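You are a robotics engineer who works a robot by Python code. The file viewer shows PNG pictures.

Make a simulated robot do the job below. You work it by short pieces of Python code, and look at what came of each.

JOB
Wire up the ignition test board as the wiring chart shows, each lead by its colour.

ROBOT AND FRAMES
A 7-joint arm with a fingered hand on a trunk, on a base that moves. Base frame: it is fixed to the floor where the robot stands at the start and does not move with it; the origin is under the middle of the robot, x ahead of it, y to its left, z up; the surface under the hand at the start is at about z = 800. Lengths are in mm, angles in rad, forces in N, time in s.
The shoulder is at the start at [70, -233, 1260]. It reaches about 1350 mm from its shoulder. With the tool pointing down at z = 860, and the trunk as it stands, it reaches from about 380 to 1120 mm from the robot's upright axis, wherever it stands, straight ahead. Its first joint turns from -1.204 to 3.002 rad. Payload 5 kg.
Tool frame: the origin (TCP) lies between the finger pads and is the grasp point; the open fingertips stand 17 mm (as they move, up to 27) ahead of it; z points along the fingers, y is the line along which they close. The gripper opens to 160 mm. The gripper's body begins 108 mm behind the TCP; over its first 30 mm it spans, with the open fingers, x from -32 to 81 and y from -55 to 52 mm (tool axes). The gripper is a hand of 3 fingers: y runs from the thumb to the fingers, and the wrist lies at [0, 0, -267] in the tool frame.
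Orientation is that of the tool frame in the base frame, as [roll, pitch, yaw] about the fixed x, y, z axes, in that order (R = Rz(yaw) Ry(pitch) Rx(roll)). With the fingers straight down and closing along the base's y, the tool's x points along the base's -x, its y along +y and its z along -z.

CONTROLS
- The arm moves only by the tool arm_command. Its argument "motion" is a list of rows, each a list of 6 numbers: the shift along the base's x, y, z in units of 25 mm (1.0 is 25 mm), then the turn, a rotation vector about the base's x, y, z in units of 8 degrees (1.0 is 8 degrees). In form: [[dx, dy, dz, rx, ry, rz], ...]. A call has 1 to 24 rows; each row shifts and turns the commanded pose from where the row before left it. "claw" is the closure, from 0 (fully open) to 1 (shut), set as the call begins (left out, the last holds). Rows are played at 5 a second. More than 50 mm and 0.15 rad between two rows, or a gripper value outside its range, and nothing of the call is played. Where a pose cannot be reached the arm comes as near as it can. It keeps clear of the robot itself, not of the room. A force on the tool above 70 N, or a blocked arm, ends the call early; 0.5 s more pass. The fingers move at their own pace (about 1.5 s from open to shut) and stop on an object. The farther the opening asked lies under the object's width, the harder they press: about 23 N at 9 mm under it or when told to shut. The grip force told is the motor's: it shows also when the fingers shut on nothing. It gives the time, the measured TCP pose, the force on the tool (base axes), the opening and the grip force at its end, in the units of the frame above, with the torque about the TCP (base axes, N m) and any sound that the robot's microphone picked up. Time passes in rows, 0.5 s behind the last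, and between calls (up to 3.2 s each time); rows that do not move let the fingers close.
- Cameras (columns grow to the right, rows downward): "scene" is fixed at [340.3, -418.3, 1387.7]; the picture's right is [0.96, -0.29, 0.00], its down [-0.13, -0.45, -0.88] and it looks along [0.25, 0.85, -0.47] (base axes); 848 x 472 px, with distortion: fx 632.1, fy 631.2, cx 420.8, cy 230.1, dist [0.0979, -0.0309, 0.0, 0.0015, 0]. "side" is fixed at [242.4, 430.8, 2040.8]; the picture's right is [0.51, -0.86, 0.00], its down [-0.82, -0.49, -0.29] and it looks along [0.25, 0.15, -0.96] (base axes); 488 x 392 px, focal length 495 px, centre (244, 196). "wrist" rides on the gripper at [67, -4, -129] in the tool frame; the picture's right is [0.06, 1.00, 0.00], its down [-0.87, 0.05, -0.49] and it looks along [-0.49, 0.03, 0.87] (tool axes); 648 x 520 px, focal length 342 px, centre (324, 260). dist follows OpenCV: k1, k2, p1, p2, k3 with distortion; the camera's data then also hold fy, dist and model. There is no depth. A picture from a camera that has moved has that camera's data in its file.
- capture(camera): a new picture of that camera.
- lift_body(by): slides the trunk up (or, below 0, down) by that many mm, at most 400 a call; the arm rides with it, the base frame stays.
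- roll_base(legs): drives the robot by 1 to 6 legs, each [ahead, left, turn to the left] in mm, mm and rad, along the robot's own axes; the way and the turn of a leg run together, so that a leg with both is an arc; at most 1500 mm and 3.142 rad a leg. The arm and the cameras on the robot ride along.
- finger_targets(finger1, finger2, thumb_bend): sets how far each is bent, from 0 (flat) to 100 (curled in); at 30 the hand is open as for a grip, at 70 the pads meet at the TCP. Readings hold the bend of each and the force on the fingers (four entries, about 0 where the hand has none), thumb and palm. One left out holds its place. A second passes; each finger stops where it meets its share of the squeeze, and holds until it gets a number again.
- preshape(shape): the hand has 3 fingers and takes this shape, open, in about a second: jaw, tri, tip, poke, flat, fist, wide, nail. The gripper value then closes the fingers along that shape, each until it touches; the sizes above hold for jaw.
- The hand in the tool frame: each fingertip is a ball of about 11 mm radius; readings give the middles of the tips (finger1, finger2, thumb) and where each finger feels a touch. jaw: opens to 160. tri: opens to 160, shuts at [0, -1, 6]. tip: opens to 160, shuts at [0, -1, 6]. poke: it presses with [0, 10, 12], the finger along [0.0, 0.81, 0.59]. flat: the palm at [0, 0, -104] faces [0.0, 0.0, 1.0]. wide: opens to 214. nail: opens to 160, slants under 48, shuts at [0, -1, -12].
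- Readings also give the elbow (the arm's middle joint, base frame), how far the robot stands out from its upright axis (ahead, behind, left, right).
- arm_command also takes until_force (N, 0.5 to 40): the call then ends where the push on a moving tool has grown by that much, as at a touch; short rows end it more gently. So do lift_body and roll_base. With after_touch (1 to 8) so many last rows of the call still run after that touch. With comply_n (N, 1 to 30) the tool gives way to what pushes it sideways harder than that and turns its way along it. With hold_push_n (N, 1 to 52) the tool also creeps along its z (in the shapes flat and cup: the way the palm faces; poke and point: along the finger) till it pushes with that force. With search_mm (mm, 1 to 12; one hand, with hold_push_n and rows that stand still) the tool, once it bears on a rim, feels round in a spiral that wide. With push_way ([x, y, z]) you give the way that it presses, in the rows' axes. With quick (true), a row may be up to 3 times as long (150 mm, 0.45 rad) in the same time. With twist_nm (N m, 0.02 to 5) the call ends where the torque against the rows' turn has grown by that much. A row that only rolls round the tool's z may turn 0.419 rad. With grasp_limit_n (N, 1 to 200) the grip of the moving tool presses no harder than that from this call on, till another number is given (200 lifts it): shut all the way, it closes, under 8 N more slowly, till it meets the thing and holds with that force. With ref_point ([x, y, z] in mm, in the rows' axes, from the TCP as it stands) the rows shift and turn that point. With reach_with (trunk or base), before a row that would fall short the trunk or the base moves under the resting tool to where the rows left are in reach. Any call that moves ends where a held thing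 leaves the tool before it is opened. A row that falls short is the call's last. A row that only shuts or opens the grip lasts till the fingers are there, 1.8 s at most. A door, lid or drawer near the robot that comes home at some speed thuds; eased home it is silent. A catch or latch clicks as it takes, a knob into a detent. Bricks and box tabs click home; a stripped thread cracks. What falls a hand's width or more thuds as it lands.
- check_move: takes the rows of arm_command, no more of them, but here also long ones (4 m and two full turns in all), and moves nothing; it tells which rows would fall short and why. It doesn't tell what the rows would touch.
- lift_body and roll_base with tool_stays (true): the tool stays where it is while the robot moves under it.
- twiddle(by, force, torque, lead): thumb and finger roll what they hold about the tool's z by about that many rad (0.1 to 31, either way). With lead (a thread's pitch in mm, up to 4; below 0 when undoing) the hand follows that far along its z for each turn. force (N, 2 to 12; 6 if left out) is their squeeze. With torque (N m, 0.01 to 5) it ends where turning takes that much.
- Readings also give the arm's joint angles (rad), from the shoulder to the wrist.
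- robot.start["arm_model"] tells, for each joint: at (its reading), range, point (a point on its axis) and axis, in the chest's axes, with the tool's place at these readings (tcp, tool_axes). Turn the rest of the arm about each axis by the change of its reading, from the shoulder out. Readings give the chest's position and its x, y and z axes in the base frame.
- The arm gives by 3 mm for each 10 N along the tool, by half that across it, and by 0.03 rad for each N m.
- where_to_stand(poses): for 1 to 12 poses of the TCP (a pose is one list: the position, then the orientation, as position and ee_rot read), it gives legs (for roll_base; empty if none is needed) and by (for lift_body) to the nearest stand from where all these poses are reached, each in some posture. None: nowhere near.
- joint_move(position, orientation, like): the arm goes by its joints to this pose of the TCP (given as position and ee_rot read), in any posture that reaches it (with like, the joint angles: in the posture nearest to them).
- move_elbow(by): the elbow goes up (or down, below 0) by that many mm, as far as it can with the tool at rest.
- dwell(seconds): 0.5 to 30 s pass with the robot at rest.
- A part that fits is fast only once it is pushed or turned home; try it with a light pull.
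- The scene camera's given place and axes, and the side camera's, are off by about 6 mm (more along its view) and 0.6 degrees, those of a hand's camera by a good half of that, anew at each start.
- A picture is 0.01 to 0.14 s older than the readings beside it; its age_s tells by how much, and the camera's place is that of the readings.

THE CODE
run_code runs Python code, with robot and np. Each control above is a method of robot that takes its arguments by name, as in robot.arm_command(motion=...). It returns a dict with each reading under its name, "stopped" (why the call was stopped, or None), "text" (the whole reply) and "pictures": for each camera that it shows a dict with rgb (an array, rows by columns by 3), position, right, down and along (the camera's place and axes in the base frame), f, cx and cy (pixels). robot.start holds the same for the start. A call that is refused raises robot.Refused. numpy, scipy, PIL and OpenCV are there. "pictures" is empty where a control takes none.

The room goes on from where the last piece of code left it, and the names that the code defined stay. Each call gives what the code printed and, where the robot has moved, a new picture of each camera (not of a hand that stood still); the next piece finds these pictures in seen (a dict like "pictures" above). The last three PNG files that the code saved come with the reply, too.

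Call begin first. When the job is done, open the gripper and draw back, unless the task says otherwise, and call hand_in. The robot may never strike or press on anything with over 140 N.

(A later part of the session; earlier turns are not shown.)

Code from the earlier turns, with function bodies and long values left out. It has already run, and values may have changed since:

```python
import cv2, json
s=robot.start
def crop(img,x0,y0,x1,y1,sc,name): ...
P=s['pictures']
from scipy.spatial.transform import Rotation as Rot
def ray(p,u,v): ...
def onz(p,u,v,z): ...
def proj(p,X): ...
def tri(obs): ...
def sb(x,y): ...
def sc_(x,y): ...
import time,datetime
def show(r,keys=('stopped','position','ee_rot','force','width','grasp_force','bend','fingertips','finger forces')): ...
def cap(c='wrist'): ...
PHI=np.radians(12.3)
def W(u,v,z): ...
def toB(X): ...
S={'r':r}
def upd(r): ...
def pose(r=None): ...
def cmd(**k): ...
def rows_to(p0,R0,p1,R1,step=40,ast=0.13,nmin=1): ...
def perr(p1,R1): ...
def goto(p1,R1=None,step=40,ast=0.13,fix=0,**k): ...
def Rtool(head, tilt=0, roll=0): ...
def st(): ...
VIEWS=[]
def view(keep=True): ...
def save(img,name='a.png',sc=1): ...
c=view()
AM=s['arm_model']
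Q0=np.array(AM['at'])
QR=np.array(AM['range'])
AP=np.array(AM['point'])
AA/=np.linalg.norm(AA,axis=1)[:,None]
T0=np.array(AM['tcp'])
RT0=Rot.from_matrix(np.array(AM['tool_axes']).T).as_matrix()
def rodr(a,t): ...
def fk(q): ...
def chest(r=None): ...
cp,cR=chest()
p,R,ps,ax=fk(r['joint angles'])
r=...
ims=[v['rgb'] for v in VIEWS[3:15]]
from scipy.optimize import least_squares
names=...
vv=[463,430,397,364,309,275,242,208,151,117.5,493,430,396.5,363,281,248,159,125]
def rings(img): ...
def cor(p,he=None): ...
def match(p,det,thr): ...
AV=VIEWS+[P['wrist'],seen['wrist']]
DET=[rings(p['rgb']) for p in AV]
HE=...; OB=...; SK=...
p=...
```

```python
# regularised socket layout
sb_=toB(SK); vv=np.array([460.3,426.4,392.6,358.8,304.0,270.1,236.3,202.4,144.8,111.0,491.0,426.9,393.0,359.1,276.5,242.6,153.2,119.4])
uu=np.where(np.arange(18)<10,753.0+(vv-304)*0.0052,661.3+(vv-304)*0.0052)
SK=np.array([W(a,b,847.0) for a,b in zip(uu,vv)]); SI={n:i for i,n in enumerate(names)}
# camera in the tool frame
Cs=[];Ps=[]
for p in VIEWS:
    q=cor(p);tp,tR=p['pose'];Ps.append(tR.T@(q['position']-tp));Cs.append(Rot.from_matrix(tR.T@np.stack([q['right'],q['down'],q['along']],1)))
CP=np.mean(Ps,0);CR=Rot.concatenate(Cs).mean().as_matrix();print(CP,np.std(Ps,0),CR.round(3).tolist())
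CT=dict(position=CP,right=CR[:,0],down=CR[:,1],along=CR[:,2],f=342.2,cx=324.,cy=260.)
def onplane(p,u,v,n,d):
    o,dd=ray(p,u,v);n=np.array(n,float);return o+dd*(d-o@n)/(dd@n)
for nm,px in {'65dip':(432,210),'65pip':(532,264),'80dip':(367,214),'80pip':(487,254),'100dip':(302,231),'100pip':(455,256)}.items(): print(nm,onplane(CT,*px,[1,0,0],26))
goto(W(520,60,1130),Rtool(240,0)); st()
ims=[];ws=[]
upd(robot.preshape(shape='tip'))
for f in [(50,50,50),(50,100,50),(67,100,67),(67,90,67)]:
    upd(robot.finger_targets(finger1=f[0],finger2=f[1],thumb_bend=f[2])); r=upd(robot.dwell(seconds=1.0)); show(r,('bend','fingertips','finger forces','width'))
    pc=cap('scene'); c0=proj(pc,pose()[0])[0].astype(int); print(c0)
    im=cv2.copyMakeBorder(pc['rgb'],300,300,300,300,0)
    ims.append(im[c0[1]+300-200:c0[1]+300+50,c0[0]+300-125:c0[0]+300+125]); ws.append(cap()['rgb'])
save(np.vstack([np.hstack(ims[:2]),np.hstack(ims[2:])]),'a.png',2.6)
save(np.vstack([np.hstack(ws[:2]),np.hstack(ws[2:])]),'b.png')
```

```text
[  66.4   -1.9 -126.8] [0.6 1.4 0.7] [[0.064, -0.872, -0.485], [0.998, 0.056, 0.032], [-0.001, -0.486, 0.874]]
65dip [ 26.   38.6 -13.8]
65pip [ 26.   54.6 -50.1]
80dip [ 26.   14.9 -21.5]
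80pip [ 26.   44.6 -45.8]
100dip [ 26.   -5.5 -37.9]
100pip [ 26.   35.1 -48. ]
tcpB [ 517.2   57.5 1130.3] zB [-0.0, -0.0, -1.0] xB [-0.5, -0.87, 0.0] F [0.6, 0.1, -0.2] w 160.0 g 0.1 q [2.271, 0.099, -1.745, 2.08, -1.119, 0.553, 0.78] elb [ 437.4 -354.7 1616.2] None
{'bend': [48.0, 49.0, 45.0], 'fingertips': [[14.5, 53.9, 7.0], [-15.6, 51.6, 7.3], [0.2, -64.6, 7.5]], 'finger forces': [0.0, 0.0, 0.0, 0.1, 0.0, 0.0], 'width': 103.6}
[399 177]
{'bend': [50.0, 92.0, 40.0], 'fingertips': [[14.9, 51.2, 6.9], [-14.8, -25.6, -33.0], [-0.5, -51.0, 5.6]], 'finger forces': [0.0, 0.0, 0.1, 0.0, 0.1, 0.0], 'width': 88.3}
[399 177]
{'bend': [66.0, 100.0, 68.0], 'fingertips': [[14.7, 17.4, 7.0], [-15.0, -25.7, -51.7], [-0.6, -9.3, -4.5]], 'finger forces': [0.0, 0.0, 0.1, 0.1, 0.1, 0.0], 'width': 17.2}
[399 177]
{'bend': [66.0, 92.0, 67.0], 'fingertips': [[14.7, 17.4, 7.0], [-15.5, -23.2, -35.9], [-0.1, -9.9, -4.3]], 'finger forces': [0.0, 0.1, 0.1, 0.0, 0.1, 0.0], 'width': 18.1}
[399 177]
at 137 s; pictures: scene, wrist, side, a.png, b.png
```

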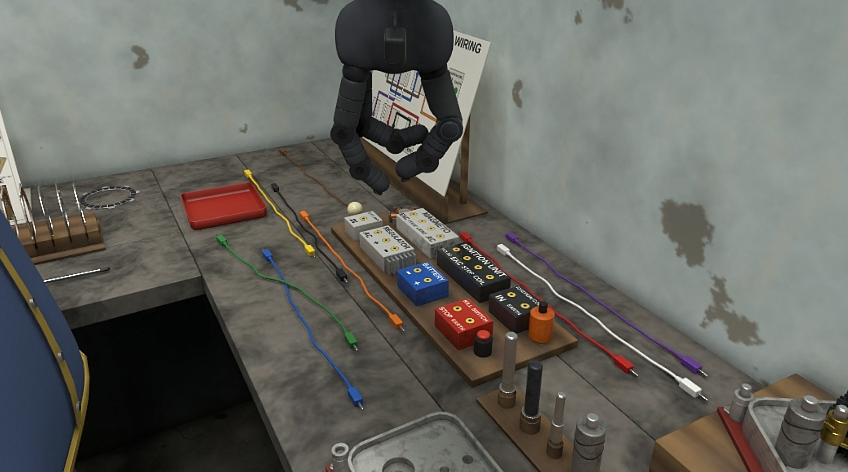

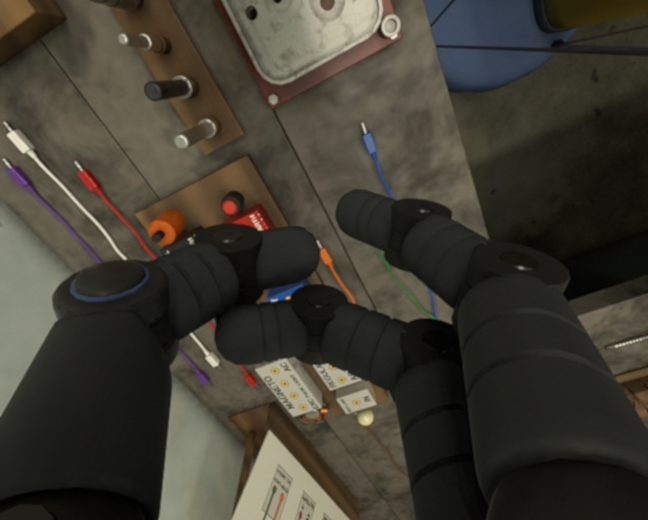

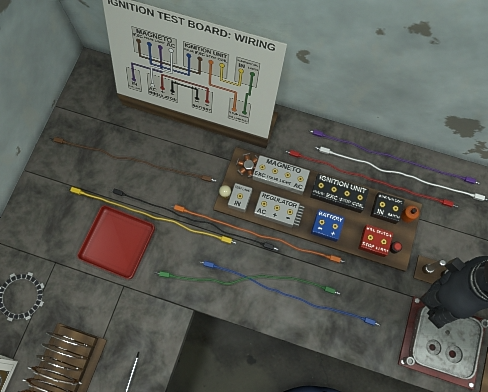

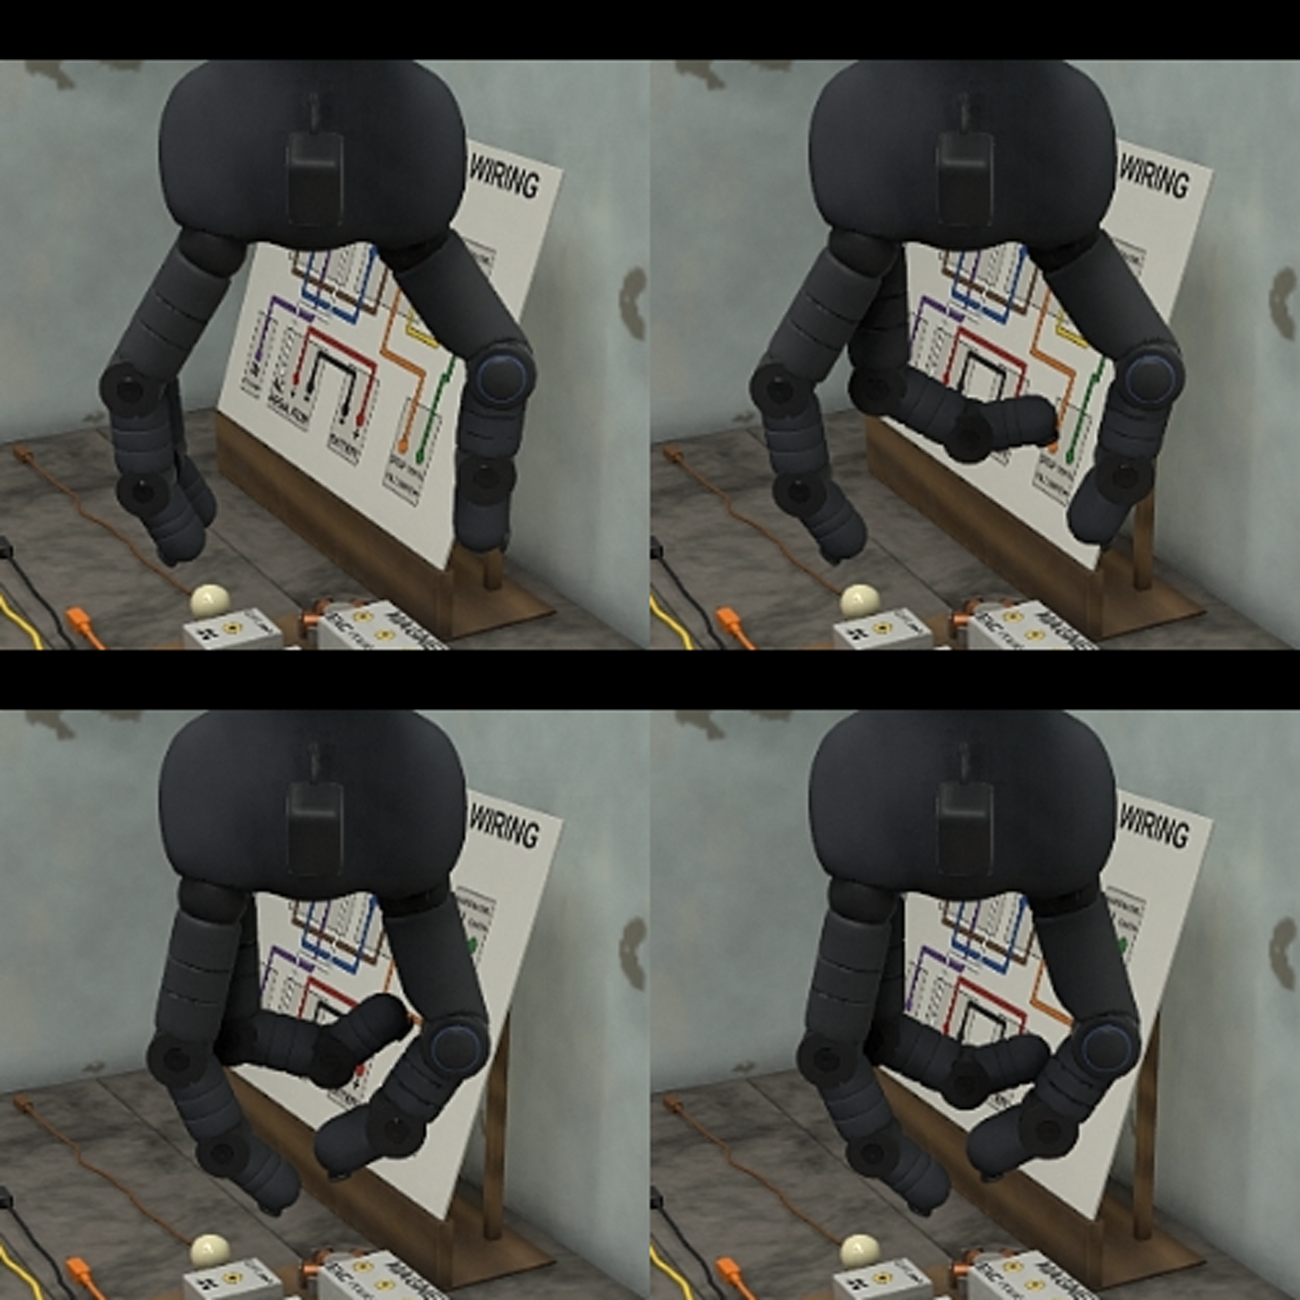

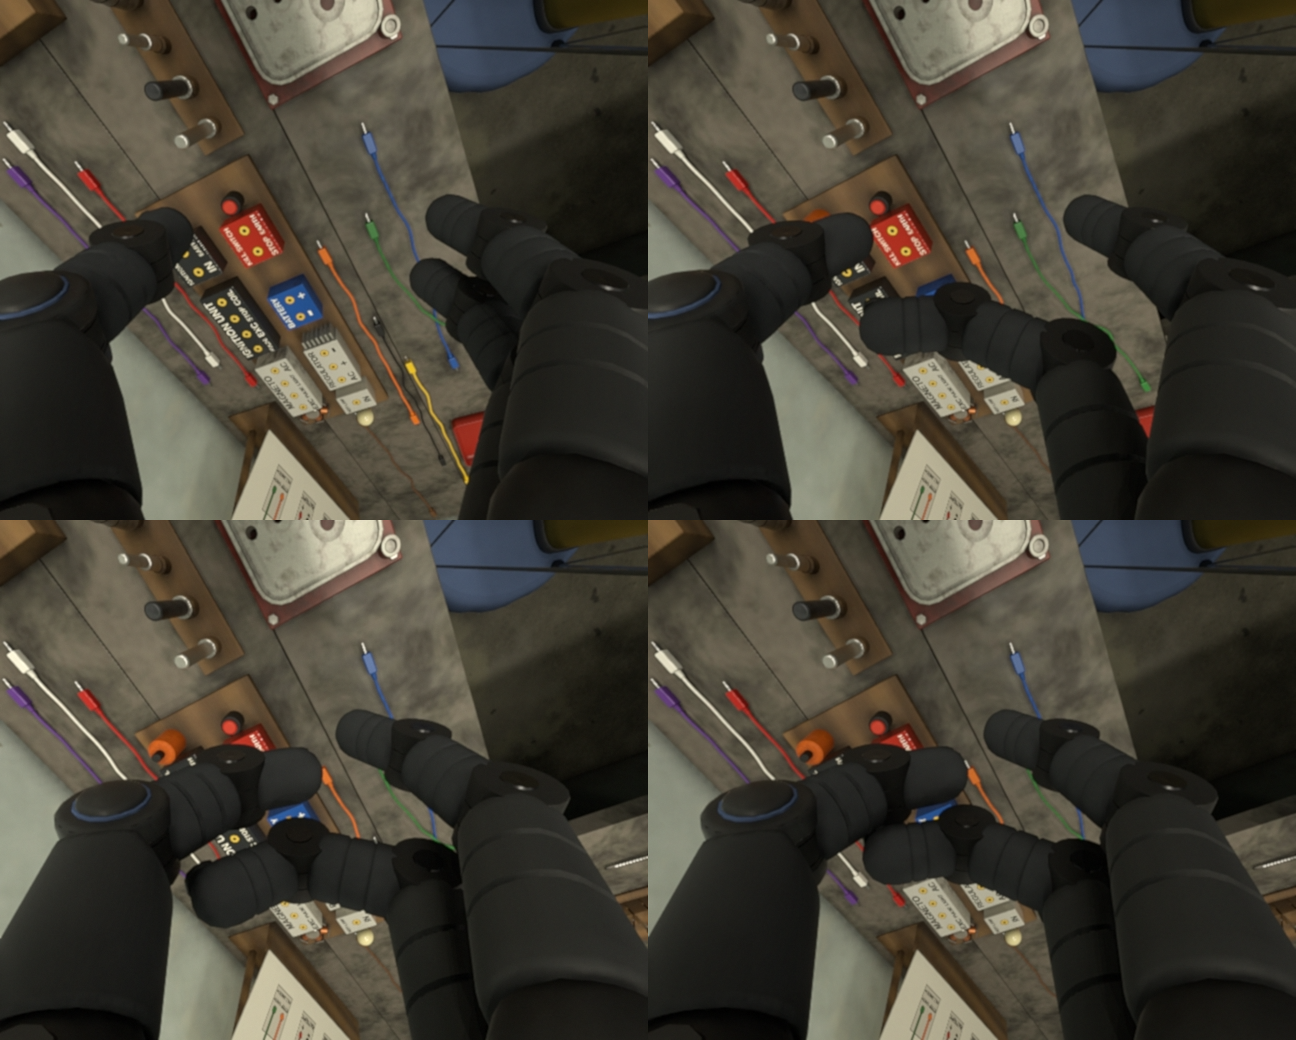

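```python
def fs(tag=''):
    r=S['r'];print(tag,r['bend'],r['fingertips'],r['finger forces'],r['width'],r['grasp_force'])
for sh in ['jaw','tip']:
    upd(robot.preshape(shape=sh)); cmd(motion=[[0]*6]*8,claw=0.7); fs(sh)
    upd(robot.finger_targets(finger2=100)); upd(robot.dwell(seconds=1.5)); fs('curl')
    for b_ in [60,62,64,66,68,70,72,75,66,62]:
        upd(robot.finger_targets(finger1=b_,thumb_bend=b_)); fs(b_)
    upd(robot.dwell(seconds=2)); fs('dw')
    print(S['r']['text'])
```

```text
jaw [58.0, 58.0, 58.0] [[14.7, 33.6, 6.6], [-14.7, 33.5, 6.4], [0.0, -35.6, 5.1]] [0.1, 0.1, 0.1, 0.0, 0.0, 0.0] 48.1 0.0
curl [58.0, 97.0, 38.0] [[14.7, 33.6, 6.6], [-14.9, -26.7, -45.2], [0.0, -35.6, 5.1]] [0.0, 0.0, 0.0, 0.0, 0.0, 0.0] 57.1 0.0
60 [60.0, 100.0, 61.0] [[14.7, 29.8, 5.8], [-15.1, -24.7, -51.9], [-0.5, -24.5, -1.8]] [0.1, 0.2, 0.0, 0.0, 0.1, 0.1] 42.2 0.0
62 [62.0, 100.0, 63.0] [[14.9, 26.8, 6.8], [-15.1, -24.7, -51.9], [-0.6, -18.0, -4.2]] [0.0, 0.0, 0.0, 0.0, 0.0, 0.0] 33.3 0.1
64 [64.0, 100.0, 65.0] [[14.9, 22.6, 6.9], [-15.1, -24.7, -51.9], [-0.5, -13.3, -4.0]] [0.0, 0.1, 0.0, 0.1, 0.0, 0.0] 26.5 0.1
66 [66.0, 100.0, 67.0] [[14.6, 19.4, 6.8], [-15.1, -24.7, -51.9], [-0.1, -11.0, -4.3]] [0.1, 0.1, 0.1, 0.1, 0.1, 0.1] 19.9 0.0
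68 [68.0, 100.0, 69.0] [[15.3, 15.9, 7.1], [-15.1, -24.7, -51.9], [0.2, -6.7, -3.8]] [0.0, 0.0, 0.0, 0.0, 0.0, 0.0] 13.9 0.2
70 [70.0, 100.0, 72.0] [[15.2, 10.4, 7.2], [-15.1, -24.7, -51.9], [0.6, -3.8, -4.0]] [0.0, 0.1, 0.0, 0.0, 0.1, 0.0] 8.5 0.2
72 [71.0, 100.0, 72.0] [[15.2, 8.6, 5.5], [-15.1, -24.7, -51.9], [0.5, -2.2, -5.0]] [0.0, 0.0, 0.0, 0.0, 0.0, 0.1] 6.3 0.1
75 [72.0, 100.0, 74.0] [[15.1, 8.1, 2.9], [-15.1, -24.7, -51.9], [0.2, 0.1, -6.1]] [0.0, 0.0, 0.0, 0.0, 0.0, 0.1] 4.2 0.0
66 [66.0, 100.0, 67.0] [[14.7, 17.9, 6.2], [-15.1, -24.7, -51.9], [0.0, -11.4, -4.2]] [0.1, 0.0, 0.1, 0.0, 0.0, 0.0] 19.2 0.0
62 [62.0, 100.0, 63.0] [[14.8, 25.9, 5.7], [-15.1, -24.7, -51.9], [-0.1, -17.7, -2.9]] [0.0, 0.0, 0.0, 0.0, 0.0, 0.0] 32.8 0.1
dw [62.0, 100.0, 63.0] [[14.8, 25.9, 5.7], [-15.1, -24.7, -51.9], [-0.1, -17.7, -2.9]] [0.0, 0.0, 0.0, 0.0, 0.0, 0.0] 32.8 0.1
time: 156.4
position: [493.0, 166.5, 1130.3]
ee_rot: [3.14, -0.003, -1.874]
force: [0.0, -0.4, 0.1]
mean force: [0.15, -0.05, -0.02]
wrist_torque: [0.0, -0.02, 0.01]
width: 32.8
grasp_force: 0.1
shape: fingers
bend: [62.0, 100.0, 63.0]
finger forces: [0.0, 0.0, 0.0, 0.0, 0.0, 0.0]
fingertips: [[14.8, 25.9, 5.7], [-15.1, -24.7, -51.9], [-0.1, -17.7, -2.9]]
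joint angles: [2.271, 0.099, -1.745, 2.08, -1.119, 0.553, 0.78]
elbow: [502.4, -252.3, 1617.5]
trunk travel left (down, up): [-650.0, 290.0]
robot x, y, heading: [7.0, 2.6, 0.003]
stands out: [604.0, 280.0, 280.0, 342.0]
chest position: [5.3, -1.7, 1258.4]
chest axes: [[1.0, 0.0, -0.0038], [0.0, 1.0, 0.0014], [0.0038, -0.0014, 1.0]]
tip [58.0, 58.0, 58.0] [[15.3, 34.8, 6.3], [-14.4, 34.1, 5.8], [0.5, -35.8, 4.7]] [0.0, 0.0, 0.0, 0.0, 0.1, 0.0] 47.8 0.1
curl [58.0, 95.0, 38.0] [[15.3, 34.8, 6.3], [-14.0, -27.4, -40.5], [0.5, -35.8, 4.7]] [0.0, 0.0, 0.0, 0.0, 0.0, 0.0] 57.3 0.0
60 [60.0, 100.0, 61.0] [[15.3, 30.3, 6.2], [-15.2, -25.4, -52.6], [0.5, -25.0, -2.8]] [0.0, 0.0, 0.0, 0.1, 0.1, 0.1] 42.9 0.0
62 [62.0, 100.0, 63.0] [[15.3, 26.7, 5.9], [-15.2, -25.4, -52.6], [-0.2, -18.5, -3.3]] [0.0, 0.1, 0.1, 0.0, 0.0, 0.0] 33.2 0.1
64 [64.0, 100.0, 65.0] [[15.2, 23.3, 6.1], [-15.2, -25.4, -52.6], [0.1, -13.7, -4.0]] [0.0, 0.0, 0.0, 0.0, 0.0, 0.0] 26.5 0.1
66 [66.0, 100.0, 67.0] [[15.0, 18.7, 6.0], [-15.2, -25.4, -52.6], [0.4, -10.3, -4.0]] [0.0, 0.1, 0.0, 0.0, 0.0, 0.0] 19.8 0.0
68 [68.0, 100.0, 69.0] [[14.8, 13.9, 6.3], [-15.2, -25.4, -52.6], [-0.2, -7.3, -4.5]] [0.1, 0.2, 0.0, 0.0, 0.0, 0.0] 13.2 0.1
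70 [70.0, 100.0, 72.0] [[15.4, 10.8, 5.9], [-15.2, -25.4, -52.6], [-0.2, -3.8, -4.0]] [0.0, 0.0, 0.1, 0.1, 0.0, 0.1] 7.9 0.0
72 [71.0, 100.0, 72.0] [[15.1, 8.7, 5.0], [-15.2, -25.4, -52.6], [-0.1, -1.9, -4.7]] [0.1, 0.0, 0.0, 0.0, 0.0, 0.1] 6.0 0.0
75 [72.0, 100.0, 73.0] [[15.1, 7.5, 2.8], [-15.2, -25.4, -52.6], [-0.1, 0.0, -6.1]] [0.0, 0.0, 0.0, 0.0, 0.1, 0.0] 4.5 0.0
66 [66.0, 100.0, 67.0] [[15.2, 18.5, 5.7], [-15.2, -25.4, -52.6], [0.9, -11.6, -4.7]] [0.0, 0.0, 0.1, 0.0, 0.0, 0.1] 19.4 0.1
62 [62.0, 100.0, 63.0] [[15.9, 25.5, 5.4], [-15.2, -25.4, -52.6], [0.3, -18.1, -4.5]] [0.0, 0.0, 0.1, 0.0, 0.1, 0.0] 32.3 0.0
dw [62.0, 100.0, 63.0] [[15.9, 25.5, 5.4], [-15.2, -25.4, -52.6], [0.3, -18.1, -4.5]] [0.0, 0.1, 0.0, 0.1, 0.0, 0.0] 32.3 0.1
time: 175.5
position: [493.0, 166.5, 1130.3]
ee_rot: [3.14, -0.003, -1.874]
force: [1.3, 0.2, 0.3]
mean force: [-0.06, 0.12, 0.05]
wrist_torque: [0.0, -0.02, -0.03]
width: 32.3
grasp_force: 0.1
shape: fingers
bend: [62.0, 100.0, 63.0]
finger forces: [0.0, 0.1, 0.0, 0.1, 0.0, 0.0]
fingertips: [[15.9, 25.5, 5.4], [-15.2, -25.4, -52.6], [0.3, -18.1, -4.5]]
joint angles: [2.271, 0.099, -1.745, 2.08, -1.119, 0.553, 0.78]
elbow: [504.5, -250.9, 1612.7]
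trunk travel left (down, up): [-650.0, 290.0]
robot x, y, heading: [7.0, 2.6, 0.003]
stands out: [604.0, 280.0, 280.0, 342.0]
chest position: [5.3, -1.7, 1258.4]
chest axes: [[1.0, 0.0, -0.0038], [0.0, 1.0, 0.0014], [0.0038, -0.0014, 1.0]]
at 176 s; pictures: scene, wrist, side
```

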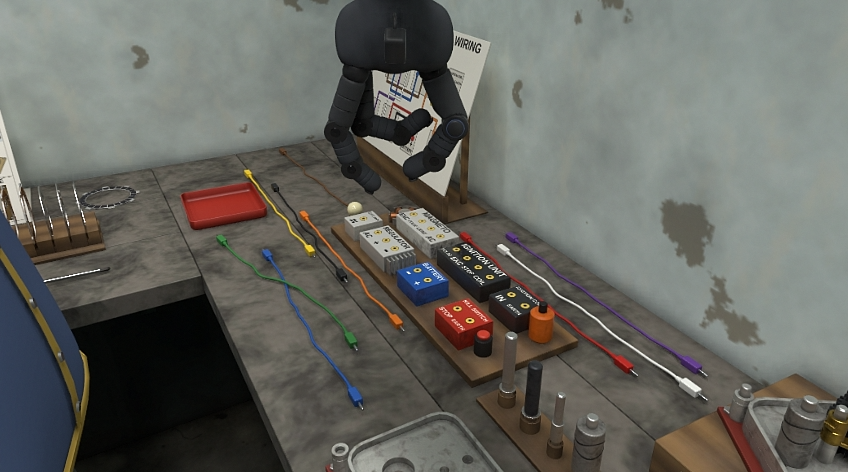

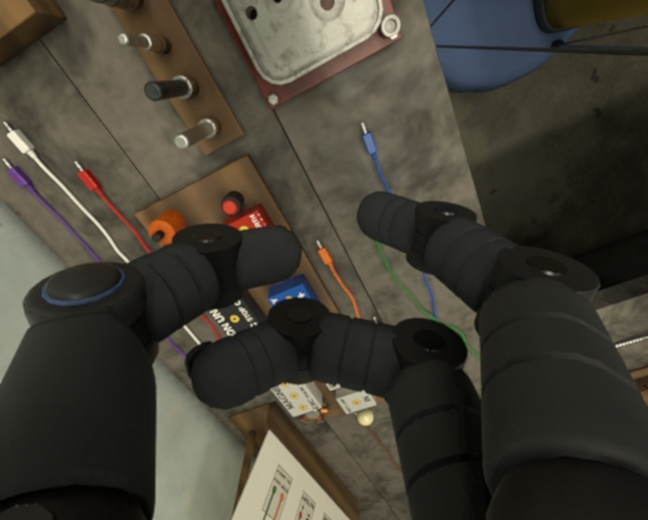

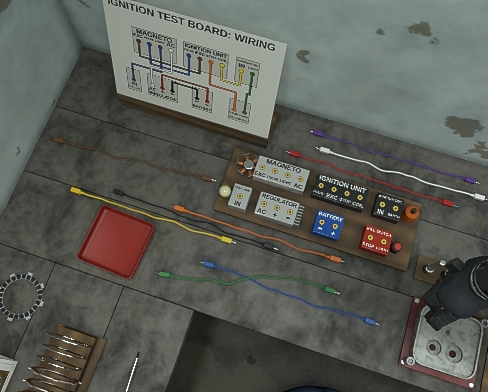

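```python
def ik(p,R,q,it=60,qref=None):
    q=np.array(q,float);lo=QR[:,0]+0.02;hi=QR[:,1]-0.02;mid=(lo+hi)/2;half=(hi-lo)/2
    for k in range(it):
        pp,RR,ps,ax=fk(q)
        e=np.r_[(p-pp)/300,Rot.from_matrix(R@RR.T).as_rotvec()]
        J=np.vstack([np.cross(ax,pp-ps).T/300,ax.T])
        Ji=J.T@np.linalg.inv(J@J.T+1e-3*np.eye(6))
        g=-((q-mid)/half)**5*0.25 if qref is None else (qref-q)*0.1-((q-mid)/half)**9*0.25
        dq=Ji@e+((np.eye(7)-Ji@J)@g if k<it-6 else 0)
        n=np.abs(dq).max()
        if n>0.4: dq*=0.4/n
        q=np.clip(q+dq,lo,hi)
    pp,RR,ps,ax=fk(q)
    ok=np.linalg.norm(p-pp)<3 and Rot.from_matrix(R@RR.T).magnitude()<0.02
    return q,ok,float(np.min(np.minimum(q-QR[:,0],QR[:,1]-q))),ps
AL=np.arcsin(15/34); RzA=Rot.from_euler('z',AL).as_matrix()
def Rpick(h,th=45): return Rtool(h+180,-th)@RzA
def Rins(H,th=45): return Rtool(H,90-th)@RzA
def stand(u,v,hd,zc=1260): return W(u,v,zc),Rot.from_euler('z',np.radians(hd)+PHI).as_matrix()
seeds=[np.array(x) for x in ([2.0,-0.1,-1.8,1.6,-1.0,0.5,0.5],[1.0,0.5,-0.8,1.4,0,1.0,0],[0.8,0.6,-0.6,1.5,0.3,-1.0,0],[1.5,0.5,-1.3,1.5,0.3,-0.8,0])]
def best(p,R,stn,allsol=False):
    cp,cR=stn;o=[]
    for sd in seeds:
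        for q7 in (-1.6,1.6):
            sd=sd.copy();sd[6]=q7
            q,ok,m,ps=ik(cR.T@(p-cp),cR.T@R,sd,40)
            if ok: o.append((m,q,toB(cp+ps@cR.T)))
    o.sort(key=lambda x:-x[0])
    return o if allsol else (o[0] if o else None)
T={'pickR':(W(520,215,812),Rpick(270)),'pickRb':(W(570,500,812),Rpick(270)),'pickL':(W(590,640,812),Rpick(90)),'pickLb':(W(860,330,812),Rpick(90)),'pickRc':(W(860,-20,812),Rpick(270)),
 'ins90':(W(750,400,875),Rins(90)),'ins45':(W(750,400,875),Rins(45)),'ins0':(W(750,200,875),Rins(0)),'ins-45':(W(750,200,875),Rins(-45)),'ins-90':(W(750,200,875),Rins(-90)),'ins135':(W(660,200,875),Rins(135))}
t0=time.time()
for sn in [(40,180,40,1260),(40,180,40,1500),(40,180,70,1400),(-50,180,20,1400)]:
    print(sn)
    for k,(p,R) in T.items():
        b_=best(p,R,stand(*sn))
        print('  ',k,None if b_ is None else (round(b_[0],2),b_[1].round(2).tolist(),b_[2][3].round(0).tolist()))
print(time.time()-t0)
```

```text
(40, 180, 40, 1260)
   pickR (0.14, [1.83, 0.32, -2.42, 2.24, -1.33, 0.37, -1.88], [742.0, 267.0, 1376.0])
   pickRb (0.08, [1.85, -0.1, -2.49, 1.58, -1.36, 0.76, -2.26], [602.0, 454.0, 1389.0])
   pickL (0.42, [0.83, 0.76, -1.07, 2.09, -0.89, -0.59, 0.36], [726.0, -20.0, 985.0])
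   pickLb (0.62, [0.42, 1.29, -0.62, 1.9, -0.79, 0.06, -0.05], [660.0, -299.0, 1112.0])
   pickRc (0.04, [1.15, -0.36, 1.42, 1.85, 1.14, 0.21, -1.85], [513.0, 486.0, 1046.0])
   ins90 (0.12, [1.3, 1.35, -1.59, 2.16, -0.59, -0.09, -2.88], [705.0, -269.0, 1218.0])
   ins45 (0.16, [1.01, 1.16, -1.22, 2.35, -1.03, -0.91, -1.95], [734.0, -195.0, 1136.0])
   ins0 None
   ins-45 None
   ins-90 None
   ins135 (0.41, [0.38, 1.53, -0.61, 2.1, -1.02, 0.55, 2.56], [634.0, -356.0, 1230.0])
(40, 180, 40, 1500)
   pickR (0.11, [1.39, 0.3, -2.42, 1.85, -1.36, 0.1, -2.01], [737.0, 277.0, 1380.0])
   pickRb (0.03, [1.41, -0.12, -2.48, 1.17, -1.43, 0.51, -2.37], [596.0, 463.0, 1388.0])
   pickL (0.74, [0.37, 0.59, -0.85, 1.77, -0.59, -0.56, -0.3], [577.0, -51.0, 1061.0])
   pickLb (0.91, [0.57, 1.15, -1.18, 1.6, -0.4, 0.13, -0.23], [678.0, -240.0, 1292.0])
   pickRc (0.11, [0.83, -0.29, 1.4, 1.5, 1.15, 0.05, -1.42], [475.0, 404.0, 1139.0])
   ins90 (0.3, [0.02, 0.66, -0.07, 1.84, -1.1, -0.36, 2.7], [496.0, -190.0, 1058.0])
   ins45 (0.37, [-0.16, -0.03, 0.26, 2.05, -0.56, -1.07, 2.28], [194.0, 13.0, 941.0])
   ins0 (0.35, [-0.28, 0.06, -0.03, 2.16, 1.01, -1.02, 1.7], [170.0, -59.0, 952.0])
   ins-45 None
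   ins-90 (0.02, [1.55, 0.48, -2.45, 1.61, -1.45, 0.14, 0.67], [781.0, 189.0, 1463.0])
   ins135 (0.67, [0.73, 1.34, -1.38, 1.83, -0.76, 0.43, 2.33], [673.0, -295.0, 1384.0])
(40, 180, 70, 1400)
   pickR (0.03, [1.39, 1.0, -2.3, 2.23, -1.43, -0.0, -1.81], [819.0, 302.0, 1319.0])
   pickRb (0.08, [1.59, 0.61, -2.39, 1.72, -1.39, 0.41, -2.07], [725.0, 506.0, 1385.0])
   pickL (0.39, [-0.28, 0.55, 0.19, 2.12, -0.93, -0.69, -0.21], [533.0, -29.0, 935.0])
   pickLb (0.66, [-0.17, 1.79, -1.19, 1.85, 0.56, 0.14, 0.23], [812.0, -3.0, 1485.0])
   pickRc (0.15, [-0.53, 1.7, -0.51, 1.78, -1.32, -0.17, -2.76], [825.0, 23.0, 1434.0])
   ins90 (0.11, [-0.66, 0.59, 0.82, 2.12, -1.18, -0.23, 2.89], [511.0, -192.0, 1027.0])
   ins45 (0.17, [-0.24, 1.72, -0.95, 2.35, 0.53, -0.93, -2.61], [818.0, 1.0, 1448.0])
   ins0 (0.07, [-0.97, 0.76, 0.57, 2.44, -1.17, -1.46, -1.57], [554.0, -263.0, 1150.0])
   ins-45 None
   ins-90 None
   ins135 (0.45, [0.96, 2.01, -1.98, 2.06, -0.3, 0.57, 2.43], [712.0, -185.0, 1507.0])
(-50, 180, 20, 1400)
   pickR (0.09, [1.63, -0.04, -2.47, 1.72, -1.38, 0.29, -2.29], [601.0, 219.0, 1407.0])
   pickRb None
   pickL (0.81, [1.05, 0.41, -1.55, 1.62, -0.57, -0.29, 0.07], [589.0, -37.0, 1141.0])
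   pickLb (0.86, [1.16, 0.76, -1.58, 1.34, -0.6, 0.28, -0.2], [587.0, -218.0, 1229.0])
   pickRc None
   ins90 (0.19, [0.66, 0.58, -0.65, 1.6, -1.18, -0.24, 2.81], [489.0, -178.0, 1038.0])
   ins45 (0.61, [1.32, 0.73, -1.85, 1.9, -0.41, -0.71, -2.4], [610.0, -198.0, 1282.0])
   ins0 (0.41, [0.36, 0.6, -0.54, 2.03, -1.06, -1.49, -2.22], [378.0, -233.0, 969.0])
   ins-45 (0.04, [1.72, 0.15, -2.45, 1.73, -1.42, -0.32, 0.08], [634.0, 116.0, 1456.0])
   ins-90 None
   ins135 (0.37, [1.25, 0.91, -1.61, 1.58, -1.1, 0.57, 2.27], [568.0, -290.0, 1283.0])
5.136427402496338
at 176 s; pictures: none, as the robot has not moved
```

```python
def safe(ps):
    el=ps[3];wr=ps[5]
    for a,b,rad in[(ps[1],el,100),(el,wr,75)]:
        for t in np.linspace(0,1,6):
            x=a+(b-a)*t
            if x[0]>966-rad-15: return False
            if (x[0]>372-rad or x[1]>514-rad) and x[2]<(830 if x[1]>120 else 980)+rad: return False
            if x[0]>790-rad and 470-rad<x[1]<830+rad and x[2]<1160+rad: return False
    return True
def best2(p,R,stn):
    o=[x for x in best(p,R,stn,True) if safe(x[2])]
    return o[0] if o else None
seeds=[np.array(x) for x in ([2.0,-0.1,-2.1,1.6,-1.0,0.5,0.5],[0.5,0.7,-0.6,1.6,0,0.5,0],[0.8,0.0,1.2,1.6,0.8,0.3,0],[-0.5,1.7,-0.5,1.7,-0.5,-0.3,0])]
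t0=time.time();print(list(T))
for u in (50,-150):
  for hd in (0,30,60,90,120,150):
    for zc in (1250,1530):
        sn=(u,195,hd,zc);o=[]
        for k,(p,R) in T.items():
            b_=best2(p,R,stand(*sn));o.append(' -- ' if b_ is None else '%.2f'%b_[0])
        print(sn,' '.join(o))
print(time.time()-t0)
```

```text
['pickR', 'pickRb', 'pickL', 'pickLb', 'pickRc', 'ins90', 'ins45', 'ins0', 'ins-45', 'ins-90', 'ins135']
(50, 195, 0, 1250) 0.02  --   --   --  0.02 0.21 0.47 0.20 0.09 0.02 0.35
(50, 195, 0, 1530)  --   --  0.46  --   --  0.38 0.46 0.64 0.02  --  0.37
(50, 195, 30, 1250) 0.16 0.09 0.45 0.08  --  0.19 0.20 0.02 0.02 0.02 0.41
(50, 195, 30, 1530) 0.09  --  0.83 1.02 0.06 0.26 0.35 0.44 0.02 0.02 0.56
(50, 195, 60, 1250) 0.04 0.10 0.21 0.47 0.42 0.23  --   --  0.05 0.15 0.30
(50, 195, 60, 1530) 0.10 0.10 0.62 0.85 0.40 0.38 0.20 0.31  --  0.11 0.57
(50, 195, 90, 1250)  --  0.23 0.07 0.41 0.36 0.12  --   --   --  0.25 0.35
(50, 195, 90, 1530) 0.22 0.22 0.51 0.33 0.35 0.30 0.30 0.08 0.20 0.43 0.21
(50, 195, 120, 1250)  --  0.29 0.11  --   --   --   --   --  0.07 0.33  -- 
(50, 195, 120, 1530) 0.44 0.49 0.30 0.02 0.61 0.20 0.04 0.24 0.45 0.12  -- 
(50, 195, 150, 1250) 0.15 0.38  --   --  0.12  --   --   --  0.30 0.58  -- 
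(50, 195, 150, 1530) 0.57 0.76  --  0.09 0.28  --   --  0.50 0.52 0.42  -- 
(-150, 195, 0, 1250) 0.02  --  0.43 0.03  --  0.25 0.68 0.33 0.06  --  0.30
(-150, 195, 0, 1530)  --   --  0.31  --   --  0.39 0.48 0.80 0.36 0.17 0.37
(-150, 195, 30, 1250) 0.02  --  0.79 0.05 0.18 0.10 0.59 0.17 0.02  --  0.26
(-150, 195, 30, 1530) 0.05  --  0.94 0.86 0.39 0.44 0.45 0.74 0.20  --  0.39
(-150, 195, 60, 1250) 0.13  --  0.52 0.83 0.48 0.40 0.37 0.25 0.25 0.33 0.64
(-150, 195, 60, 1530) 0.05 0.12 0.91 1.14 0.42 0.39 0.47 0.57 0.19 0.40 0.71
(-150, 195, 90, 1250) 0.26 0.47 0.43 0.41 0.51 0.41 0.35 0.24 0.37 0.61 0.16
(-150, 195, 90, 1530) 0.39 0.36 0.80 0.30 0.23 0.42 0.69 0.57 0.53 0.43 0.16
(-150, 195, 120, 1250) 0.33 0.60 0.21  --  0.77  --   --  0.15 0.48 0.79  -- 
(-150, 195, 120, 1530) 0.72 0.59 0.43 0.07 0.50 0.21 0.35 0.56 0.68 0.65  -- 
(-150, 195, 150, 1250) 0.55 0.79  --   --  0.08  --   --  0.05 0.62 0.53  -- 
(-150, 195, 150, 1530) 0.53 0.60 0.22  --   --  0.02 0.12 0.38 0.38 0.21  -- 
23.618769884109497
at 176 s; pictures: none, as the robot has not moved
```

```python
upd(robot.preshape(shape='jaw'))
upd(robot.lift_body(by=260)); st()
goto(W(480,60,1390),Rtool(180,35)); st(); a=view(False)
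upd(robot.roll_base(legs=[[0,0,0.9]])); st(); b=view(False)
print(S['r']['robot x, y, heading'],S['r']['stands out'])
save(np.hstack([a['rgb'],b['rgb']]),'a.png',1.3)
```

```text
tcpB [ 517.9   56.7 1388.8] zB [-0.0, -0.0, -1.0] xB [-0.5, -0.87, 0.0] F [0.0, 0.4, -0.4] w 159.2 g 0.0 q [2.274, 0.099, -1.747, 2.082, -1.112, 0.552, 0.785] elb [ 440.5 -352.5 1874.7] None
tcpB [ 480.1   60.1 1391.6] zB [-0.57, 0.0, -0.82] xB [-0.82, 0.0, 0.57] F [0.5, -0.3, 0.2] w 159.2 g 0.0 q [2.126, 0.058, -1.806, 1.847, -1.189, 1.084, 1.621] elb [ 488.4 -340.6 1808.7] None
tcpB [ 250.6  413.4 1392.7] zB [-0.36, -0.45, -0.82] xB [-0.51, -0.64, 0.57] F [0.8, 0.4, -0.3] w 159.2 g 0.0 q [2.128, 0.058, -1.808, 1.847, -1.189, 1.084, 1.618] elb [ 569.3  172.5 1809.2] None
[1.6, 0.1, 0.904] [668.0, 280.0, 280.0, 317.0]
at 186 s; pictures: scene, wrist, side, a.png
```

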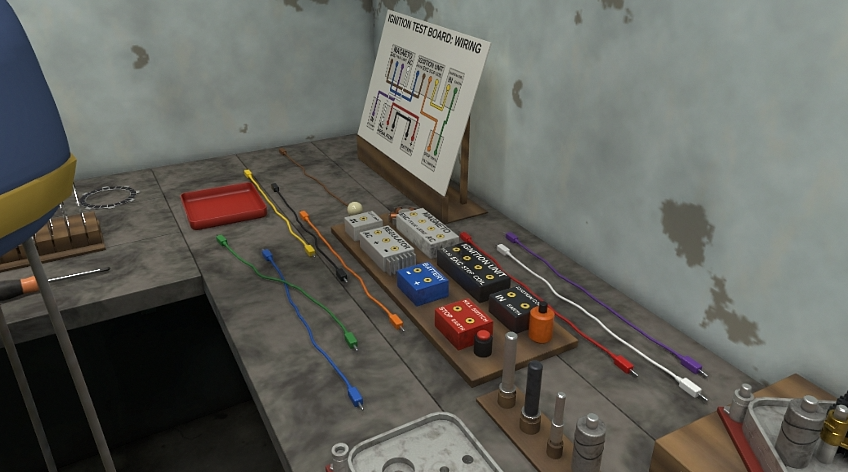

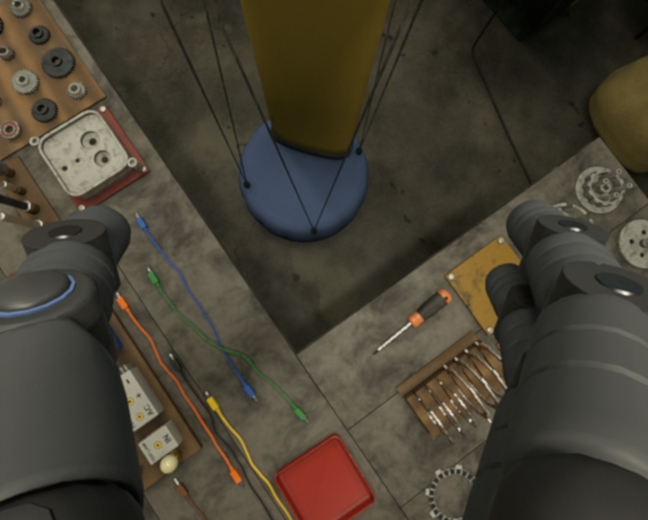

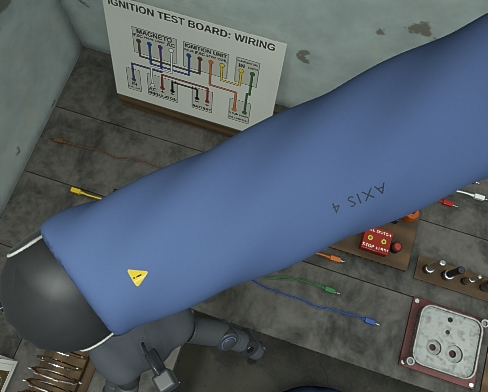

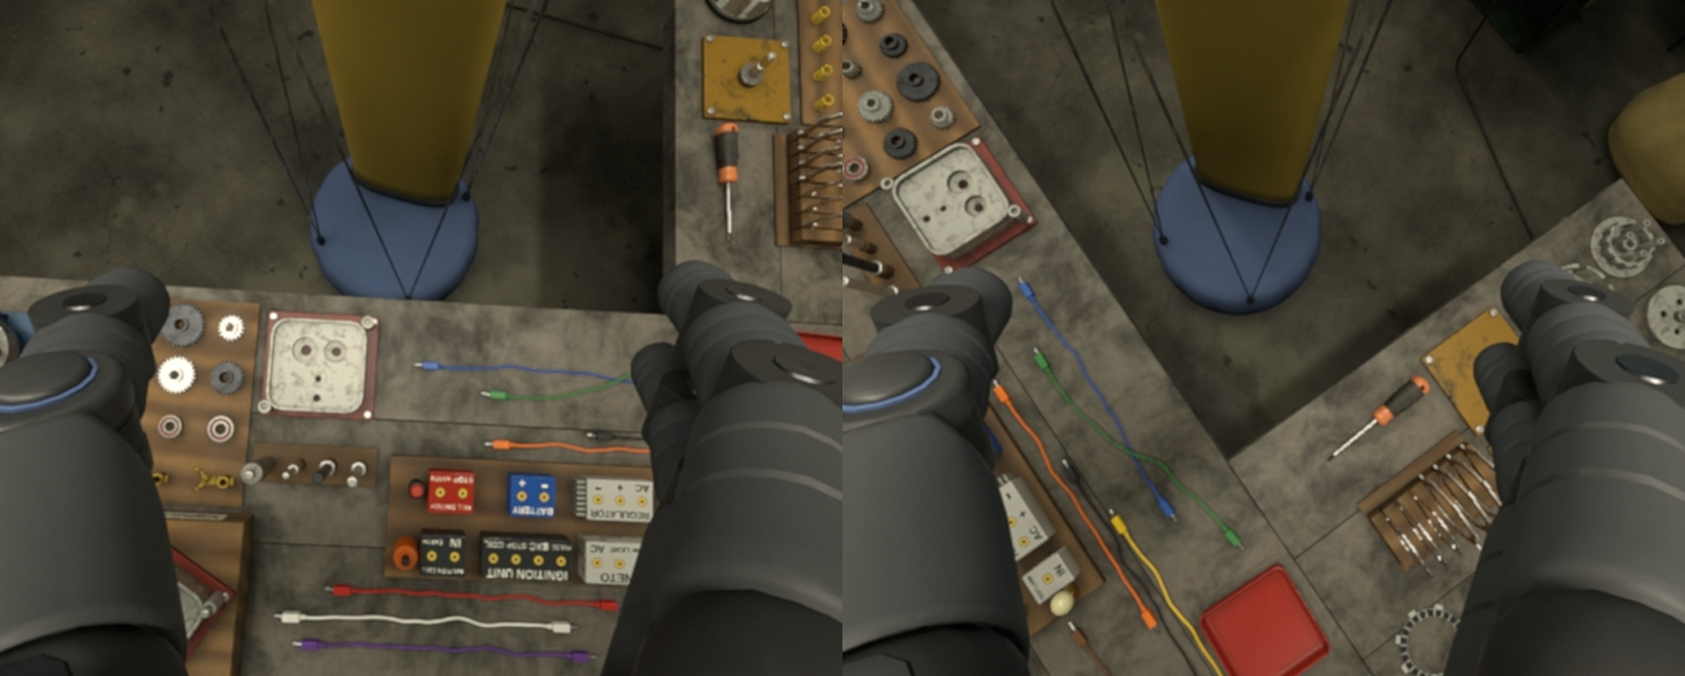

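```python
pb=cor(b)
for nm,px,z in [('corner',(297,354),800),('leftend',(598,138),800),('front',(65,60),800),('box',(520,40),0),('box2',(560,10),0),('bag',(590,110),300),('cord',(475,48),0),('base',(305,240),250)]:
    print(nm,toB(onz(pb,*px,z)))
print(list(T))
for u in (-80,-160,-250):
  for hd in (85,100,115):
    for zc in (1400,1530):
        sn=(u,170,hd,zc);o=[]
        for k,(p,R) in T.items():
            b_=best2(p,R,stand(*sn));o.append(' -- ' if b_ is None else '%.2f'%b_[0])
        print(sn,' '.join(o))
sn=(-160,170,100,1520)
for k,(p,R) in T.items():
    b_=best2(p,R,stand(*sn))
    print('  ',k,None if b_ is None else (round(b_[0],2),b_[1].round(2).tolist(),b_[2][3].round(0).tolist()))
```

```text
corner [358.2 510.4 800. ]
leftend [-483.   515.6  800. ]
front [ 409.8 -313.2  800. ]
box [-1295.5     1.9     0. ]
box2 [-1567.5   -10.6     0. ]
bag [-1039.3   470.8   300. ]
cord [-1081.3   -90.2     0. ]
base [163.5 245.5 250. ]
['pickR', 'pickRb', 'pickL', 'pickLb', 'pickRc', 'ins90', 'ins45', 'ins0', 'ins-45', 'ins-90', 'ins135']
(-80, 170, 85, 1400) 0.31 0.31 0.49 0.46 0.41 0.31 0.37 0.25 0.39 0.51 0.35
(-80, 170, 85, 1530) 0.28 0.35 0.70 0.50 0.33 0.29 0.56 0.45 0.35 0.45 0.16
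(-80, 170, 100, 1400) 0.36 0.42 0.49 0.07 0.39 0.15 0.32 0.30 0.41 0.65 0.02
(-80, 170, 100, 1530) 0.43 0.35 0.71 0.18 0.38 0.26 0.39 0.49 0.60 0.57 0.03
(-80, 170, 115, 1400) 0.38 0.49 0.25  --  0.54 0.17  --  0.39 0.44 0.27  -- 
(-80, 170, 115, 1530) 0.60 0.35 0.43  --  0.64 0.25 0.29 0.57 0.63 0.19  -- 
(-160, 170, 85, 1400) 0.43 0.42 0.62 0.42 0.39 0.44 0.51 0.40 0.54 0.52 0.38
(-160, 170, 85, 1530) 0.40 0.36 0.83 0.51 0.28 0.41 0.69 0.57 0.48 0.44 0.13
(-160, 170, 100, 1400) 0.49 0.42 0.64 0.09 0.33 0.17 0.43 0.43 0.56 0.66 0.08
(-160, 170, 100, 1530) 0.46 0.34 0.71 0.15 0.36 0.24 0.52 0.62 0.74 0.56 0.13
(-160, 170, 115, 1400) 0.51 0.54 0.23  --  0.49 0.15 0.12 0.53 0.60 0.78  -- 
(-160, 170, 115, 1530) 0.73 0.37 0.44 0.14 0.55 0.23 0.40 0.68 0.76 0.75  -- 
(-250, 170, 85, 1400) 0.45 0.41 0.80 0.35 0.34 0.53 0.64 0.58 0.68 0.51 0.38
(-250, 170, 85, 1530) 0.40 0.34 1.00 0.59 0.31 0.52 0.87 0.74 0.63 0.43 0.20
(-250, 170, 100, 1400) 0.57 0.42 0.68 0.18 0.29 0.15 0.51 0.61 0.65 0.64 0.25
(-250, 170, 100, 1530) 0.49 0.32 0.70 0.34 0.47 0.24 0.59 0.79 0.83 0.48  -- 
(-250, 170, 115, 1400) 0.67 0.49 0.19  --  0.42 0.11 0.15 0.55 0.72 0.72 0.07
(-250, 170, 115, 1530) 0.67 0.37 0.40 0.10 0.26 0.21 0.42 0.61 0.73 0.70 0.03
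   pickR (0.46, [0.32, 1.55, -1.65, 1.81, -1.01, -0.01, -2.34], [608.0, 383.0, 1475.0])
   pickRb (0.35, [1.1, 0.33, 2.1, 1.4, 1.12, 0.41, -1.13], [186.0, 761.0, 1270.0])
   pickL (0.72, [0.15, 1.59, -1.69, 1.68, 0.75, -0.19, 0.52], [612.0, 371.0, 1492.0])
   pickLb (0.14, [-0.75, 1.26, -1.37, 0.79, 1.33, 0.05, 1.03], [597.0, 231.0, 1364.0])
   pickRc (0.35, [-0.11, 1.43, -1.9, 1.07, -0.38, 0.48, -2.65], [605.0, 346.0, 1411.0])
   ins90 (0.24, [-0.79, 0.39, 1.34, 1.41, -1.23, 0.0, 2.38], [362.0, -30.0, 1158.0])
   ins45 (0.49, [-0.34, 1.67, -1.62, 1.77, 0.97, -0.68, -2.01], [611.0, 375.0, 1536.0])
   ins0 (0.6, [-0.39, 1.68, -1.58, 1.91, 0.29, -0.99, -0.96], [610.0, 381.0, 1545.0])
   ins-45 (0.72, [-0.23, 1.71, -1.33, 1.79, -0.74, -0.46, 0.08], [607.0, 389.0, 1560.0])
   ins-90 (0.57, [-0.33, 1.66, -1.16, 1.45, -0.9, 0.28, 0.44], [608.0, 391.0, 1533.0])
   ins135 (0.12, [1.73, 2.44, -2.38, 1.24, -1.04, 0.86, 1.79], [504.0, -57.0, 1426.0])
at 186 s; pictures: none, as the robot has not moved
```

```python
def drive(u,v,hd):
    x,y,h=S['r']['robot x, y, heading']; t=W(u,v,0)[:2]-[x,y]
    c_,s_=np.cos(h),np.sin(h)
    legs=[[float(c_*t[0]+s_*t[1]),float(-s_*t[0]+c_*t[1]),0],[0,0,float(np.radians(hd)+PHI-h)]]
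    r=upd(robot.roll_base(legs=legs)); print(r['stopped'],toB([*r['robot x, y, heading'][:2],0]),np.degrees(r['robot x, y, heading'][2]-PHI),r['stands out'])
drive(-200,165,85); st()
def jm(p,R,like=None):
    k=dict(position=list(map(float,p)),orientation=list(map(float,Rot.from_matrix(R).as_euler('xyz'))))
    if like is not None: k['like']=list(map(float,like))
    r=upd(robot.joint_move(**k)); return r
for tgt in [(W(400,400,1250),Rtool(180,10)),(W(560,280,1000),Rtool(180,10))]:
    for x in best(*tgt,chest(),True): print(round(x[0],2),x[1].round(2).tolist(),x[2][3].round(0))
    print()
```

```text
None [-201.9  162.1    0. ] 86.07685342396235 [668.0, 280.0, 280.0, 318.0]
tcpB [-329.6  629.7 1391.8] zB [0.08, -0.57, -0.82] xB [0.12, -0.81, 0.57] F [0.9, 0.4, 0.3] w 159.2 g 0.2 q [2.128, 0.058, -1.808, 1.847, -1.189, 1.084, 1.618] elb [  67.6  698.5 1809.6] None
0.08 [0.66, 2.23, -0.92, 2.43, -1.02, 0.38, 1.95] [ 487.    7. 1788.]
0.08 [0.62, 2.25, -0.91, 2.43, -0.98, 0.39, 1.95] [ 482.   13. 1801.]
0.08 [0.62, 2.25, -0.91, 2.43, -0.98, 0.39, 1.95] [ 482.   13. 1801.]
0.08 [2.23, 0.17, 1.72, 2.43, 0.99, 0.39, 2.04] [ 199.  643. 1850.]

0.49 [2.0, 0.77, 2.02, 2.03, 0.83, 0.14, 1.94] [ 477.  540. 1663.]
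0.48 [0.87, 2.07, -1.7, 2.03, -0.78, 0.15, 1.43] [ 537.   -2. 1666.]
0.46 [-0.03, 2.1, -1.32, 2.05, -0.18, 0.23, 1.62] [ 542.  197. 1771.]
0.46 [-0.06, 2.1, -1.31, 2.05, -0.16, 0.23, 1.63] [ 542.  206. 1772.]
at 190 s; pictures: scene, wrist, side
```

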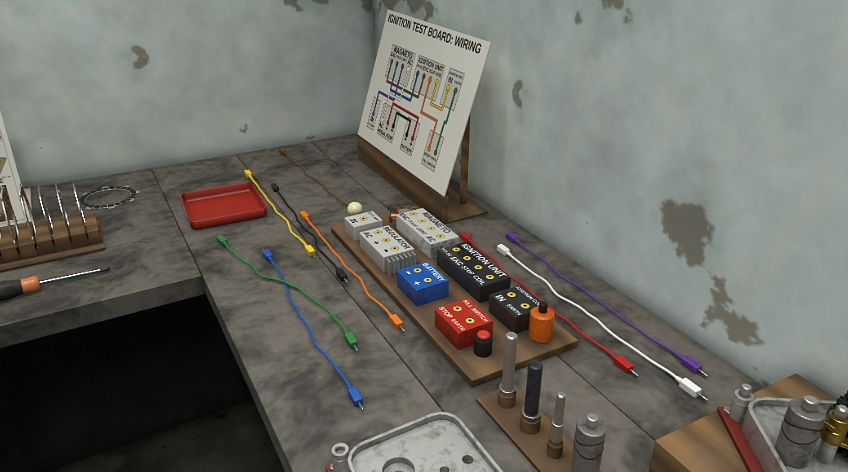

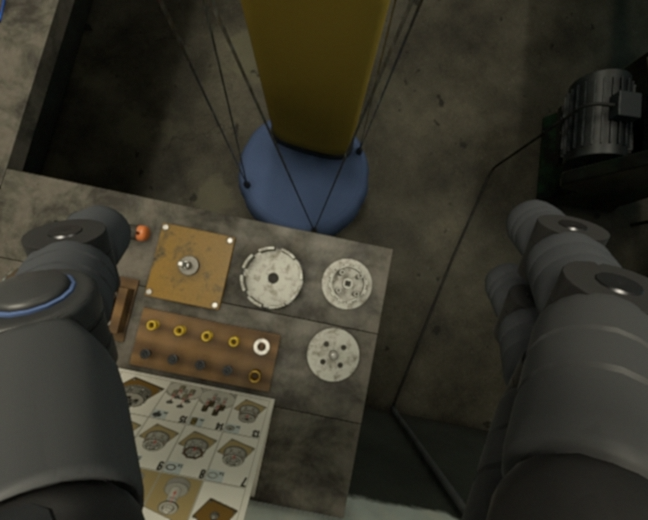

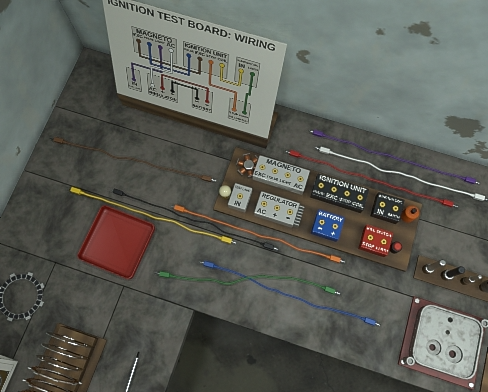

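```python
def chk(p1,R1):
    rows=rows_to(*pose(),np.array(p1),R1,200,0.5); r=robot.check_move(motion=rows); return r['text']
print(chk(W(100,700,1300),Rtool(230,0)))
goto(W(100,700,1300),Rtool(230,0)); st()
goto(W(450,650,1150),Rtool(180,-10)); st()
goto(W(600,650,1000),Rtool(180,-35)); st()
a=view(False); save(np.ascontiguousarray(a['rgb'][::-1,::-1]),'a.png',2.2)
```

```text
every row is in reach
fingertips at the last pose, as now bent (base frame): [[-140.0, 734.0, 1294.0], [-125.0, 760.0, 1294.0], [29.0, 662.0, 1295.0]]
tcpB [  98.2  698.5 1298.6] zB [-0.0, -0.0, -1.0] xB [-0.64, -0.77, 0.0] F [-0.5, 0.1, 0.6] w 159.2 g 0.1 q [2.285, 0.859, -2.114, 2.337, -1.283, 0.337, 2.03] elb [ 460.2  493.9 1759.8] None
pose error (np.float64(6.361805256714789), np.float64(0.19682674191639699))
tcpB [ 452.9  655.7 1150.1] zB [0.18, 0.0, -0.98] xB [-0.98, 0.0, -0.18] F [-0.1, -0.9, 0.7] w 159.2 g 0.0 q [2.382, 1.367, -2.527, 2.108, -1.466, -0.105, 2.182] elb [ 589.7  295.4 1598.5] None
pose error (np.float64(5.202576159900319), np.float64(0.16977094911877022))
tcpB [ 597.5  645.9 1002.1] zB [0.57, -0.0, -0.82] xB [-0.82, -0.0, -0.57] F [-0.7, 0.1, -0.3] w 159.2 g 0.1 q [1.977, 1.265, -2.58, 1.92, -1.29, -0.611, 2.19] elb [ 576.4  362.3 1562.9] None
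at 198 s; pictures: scene, wrist, side, a.png
```

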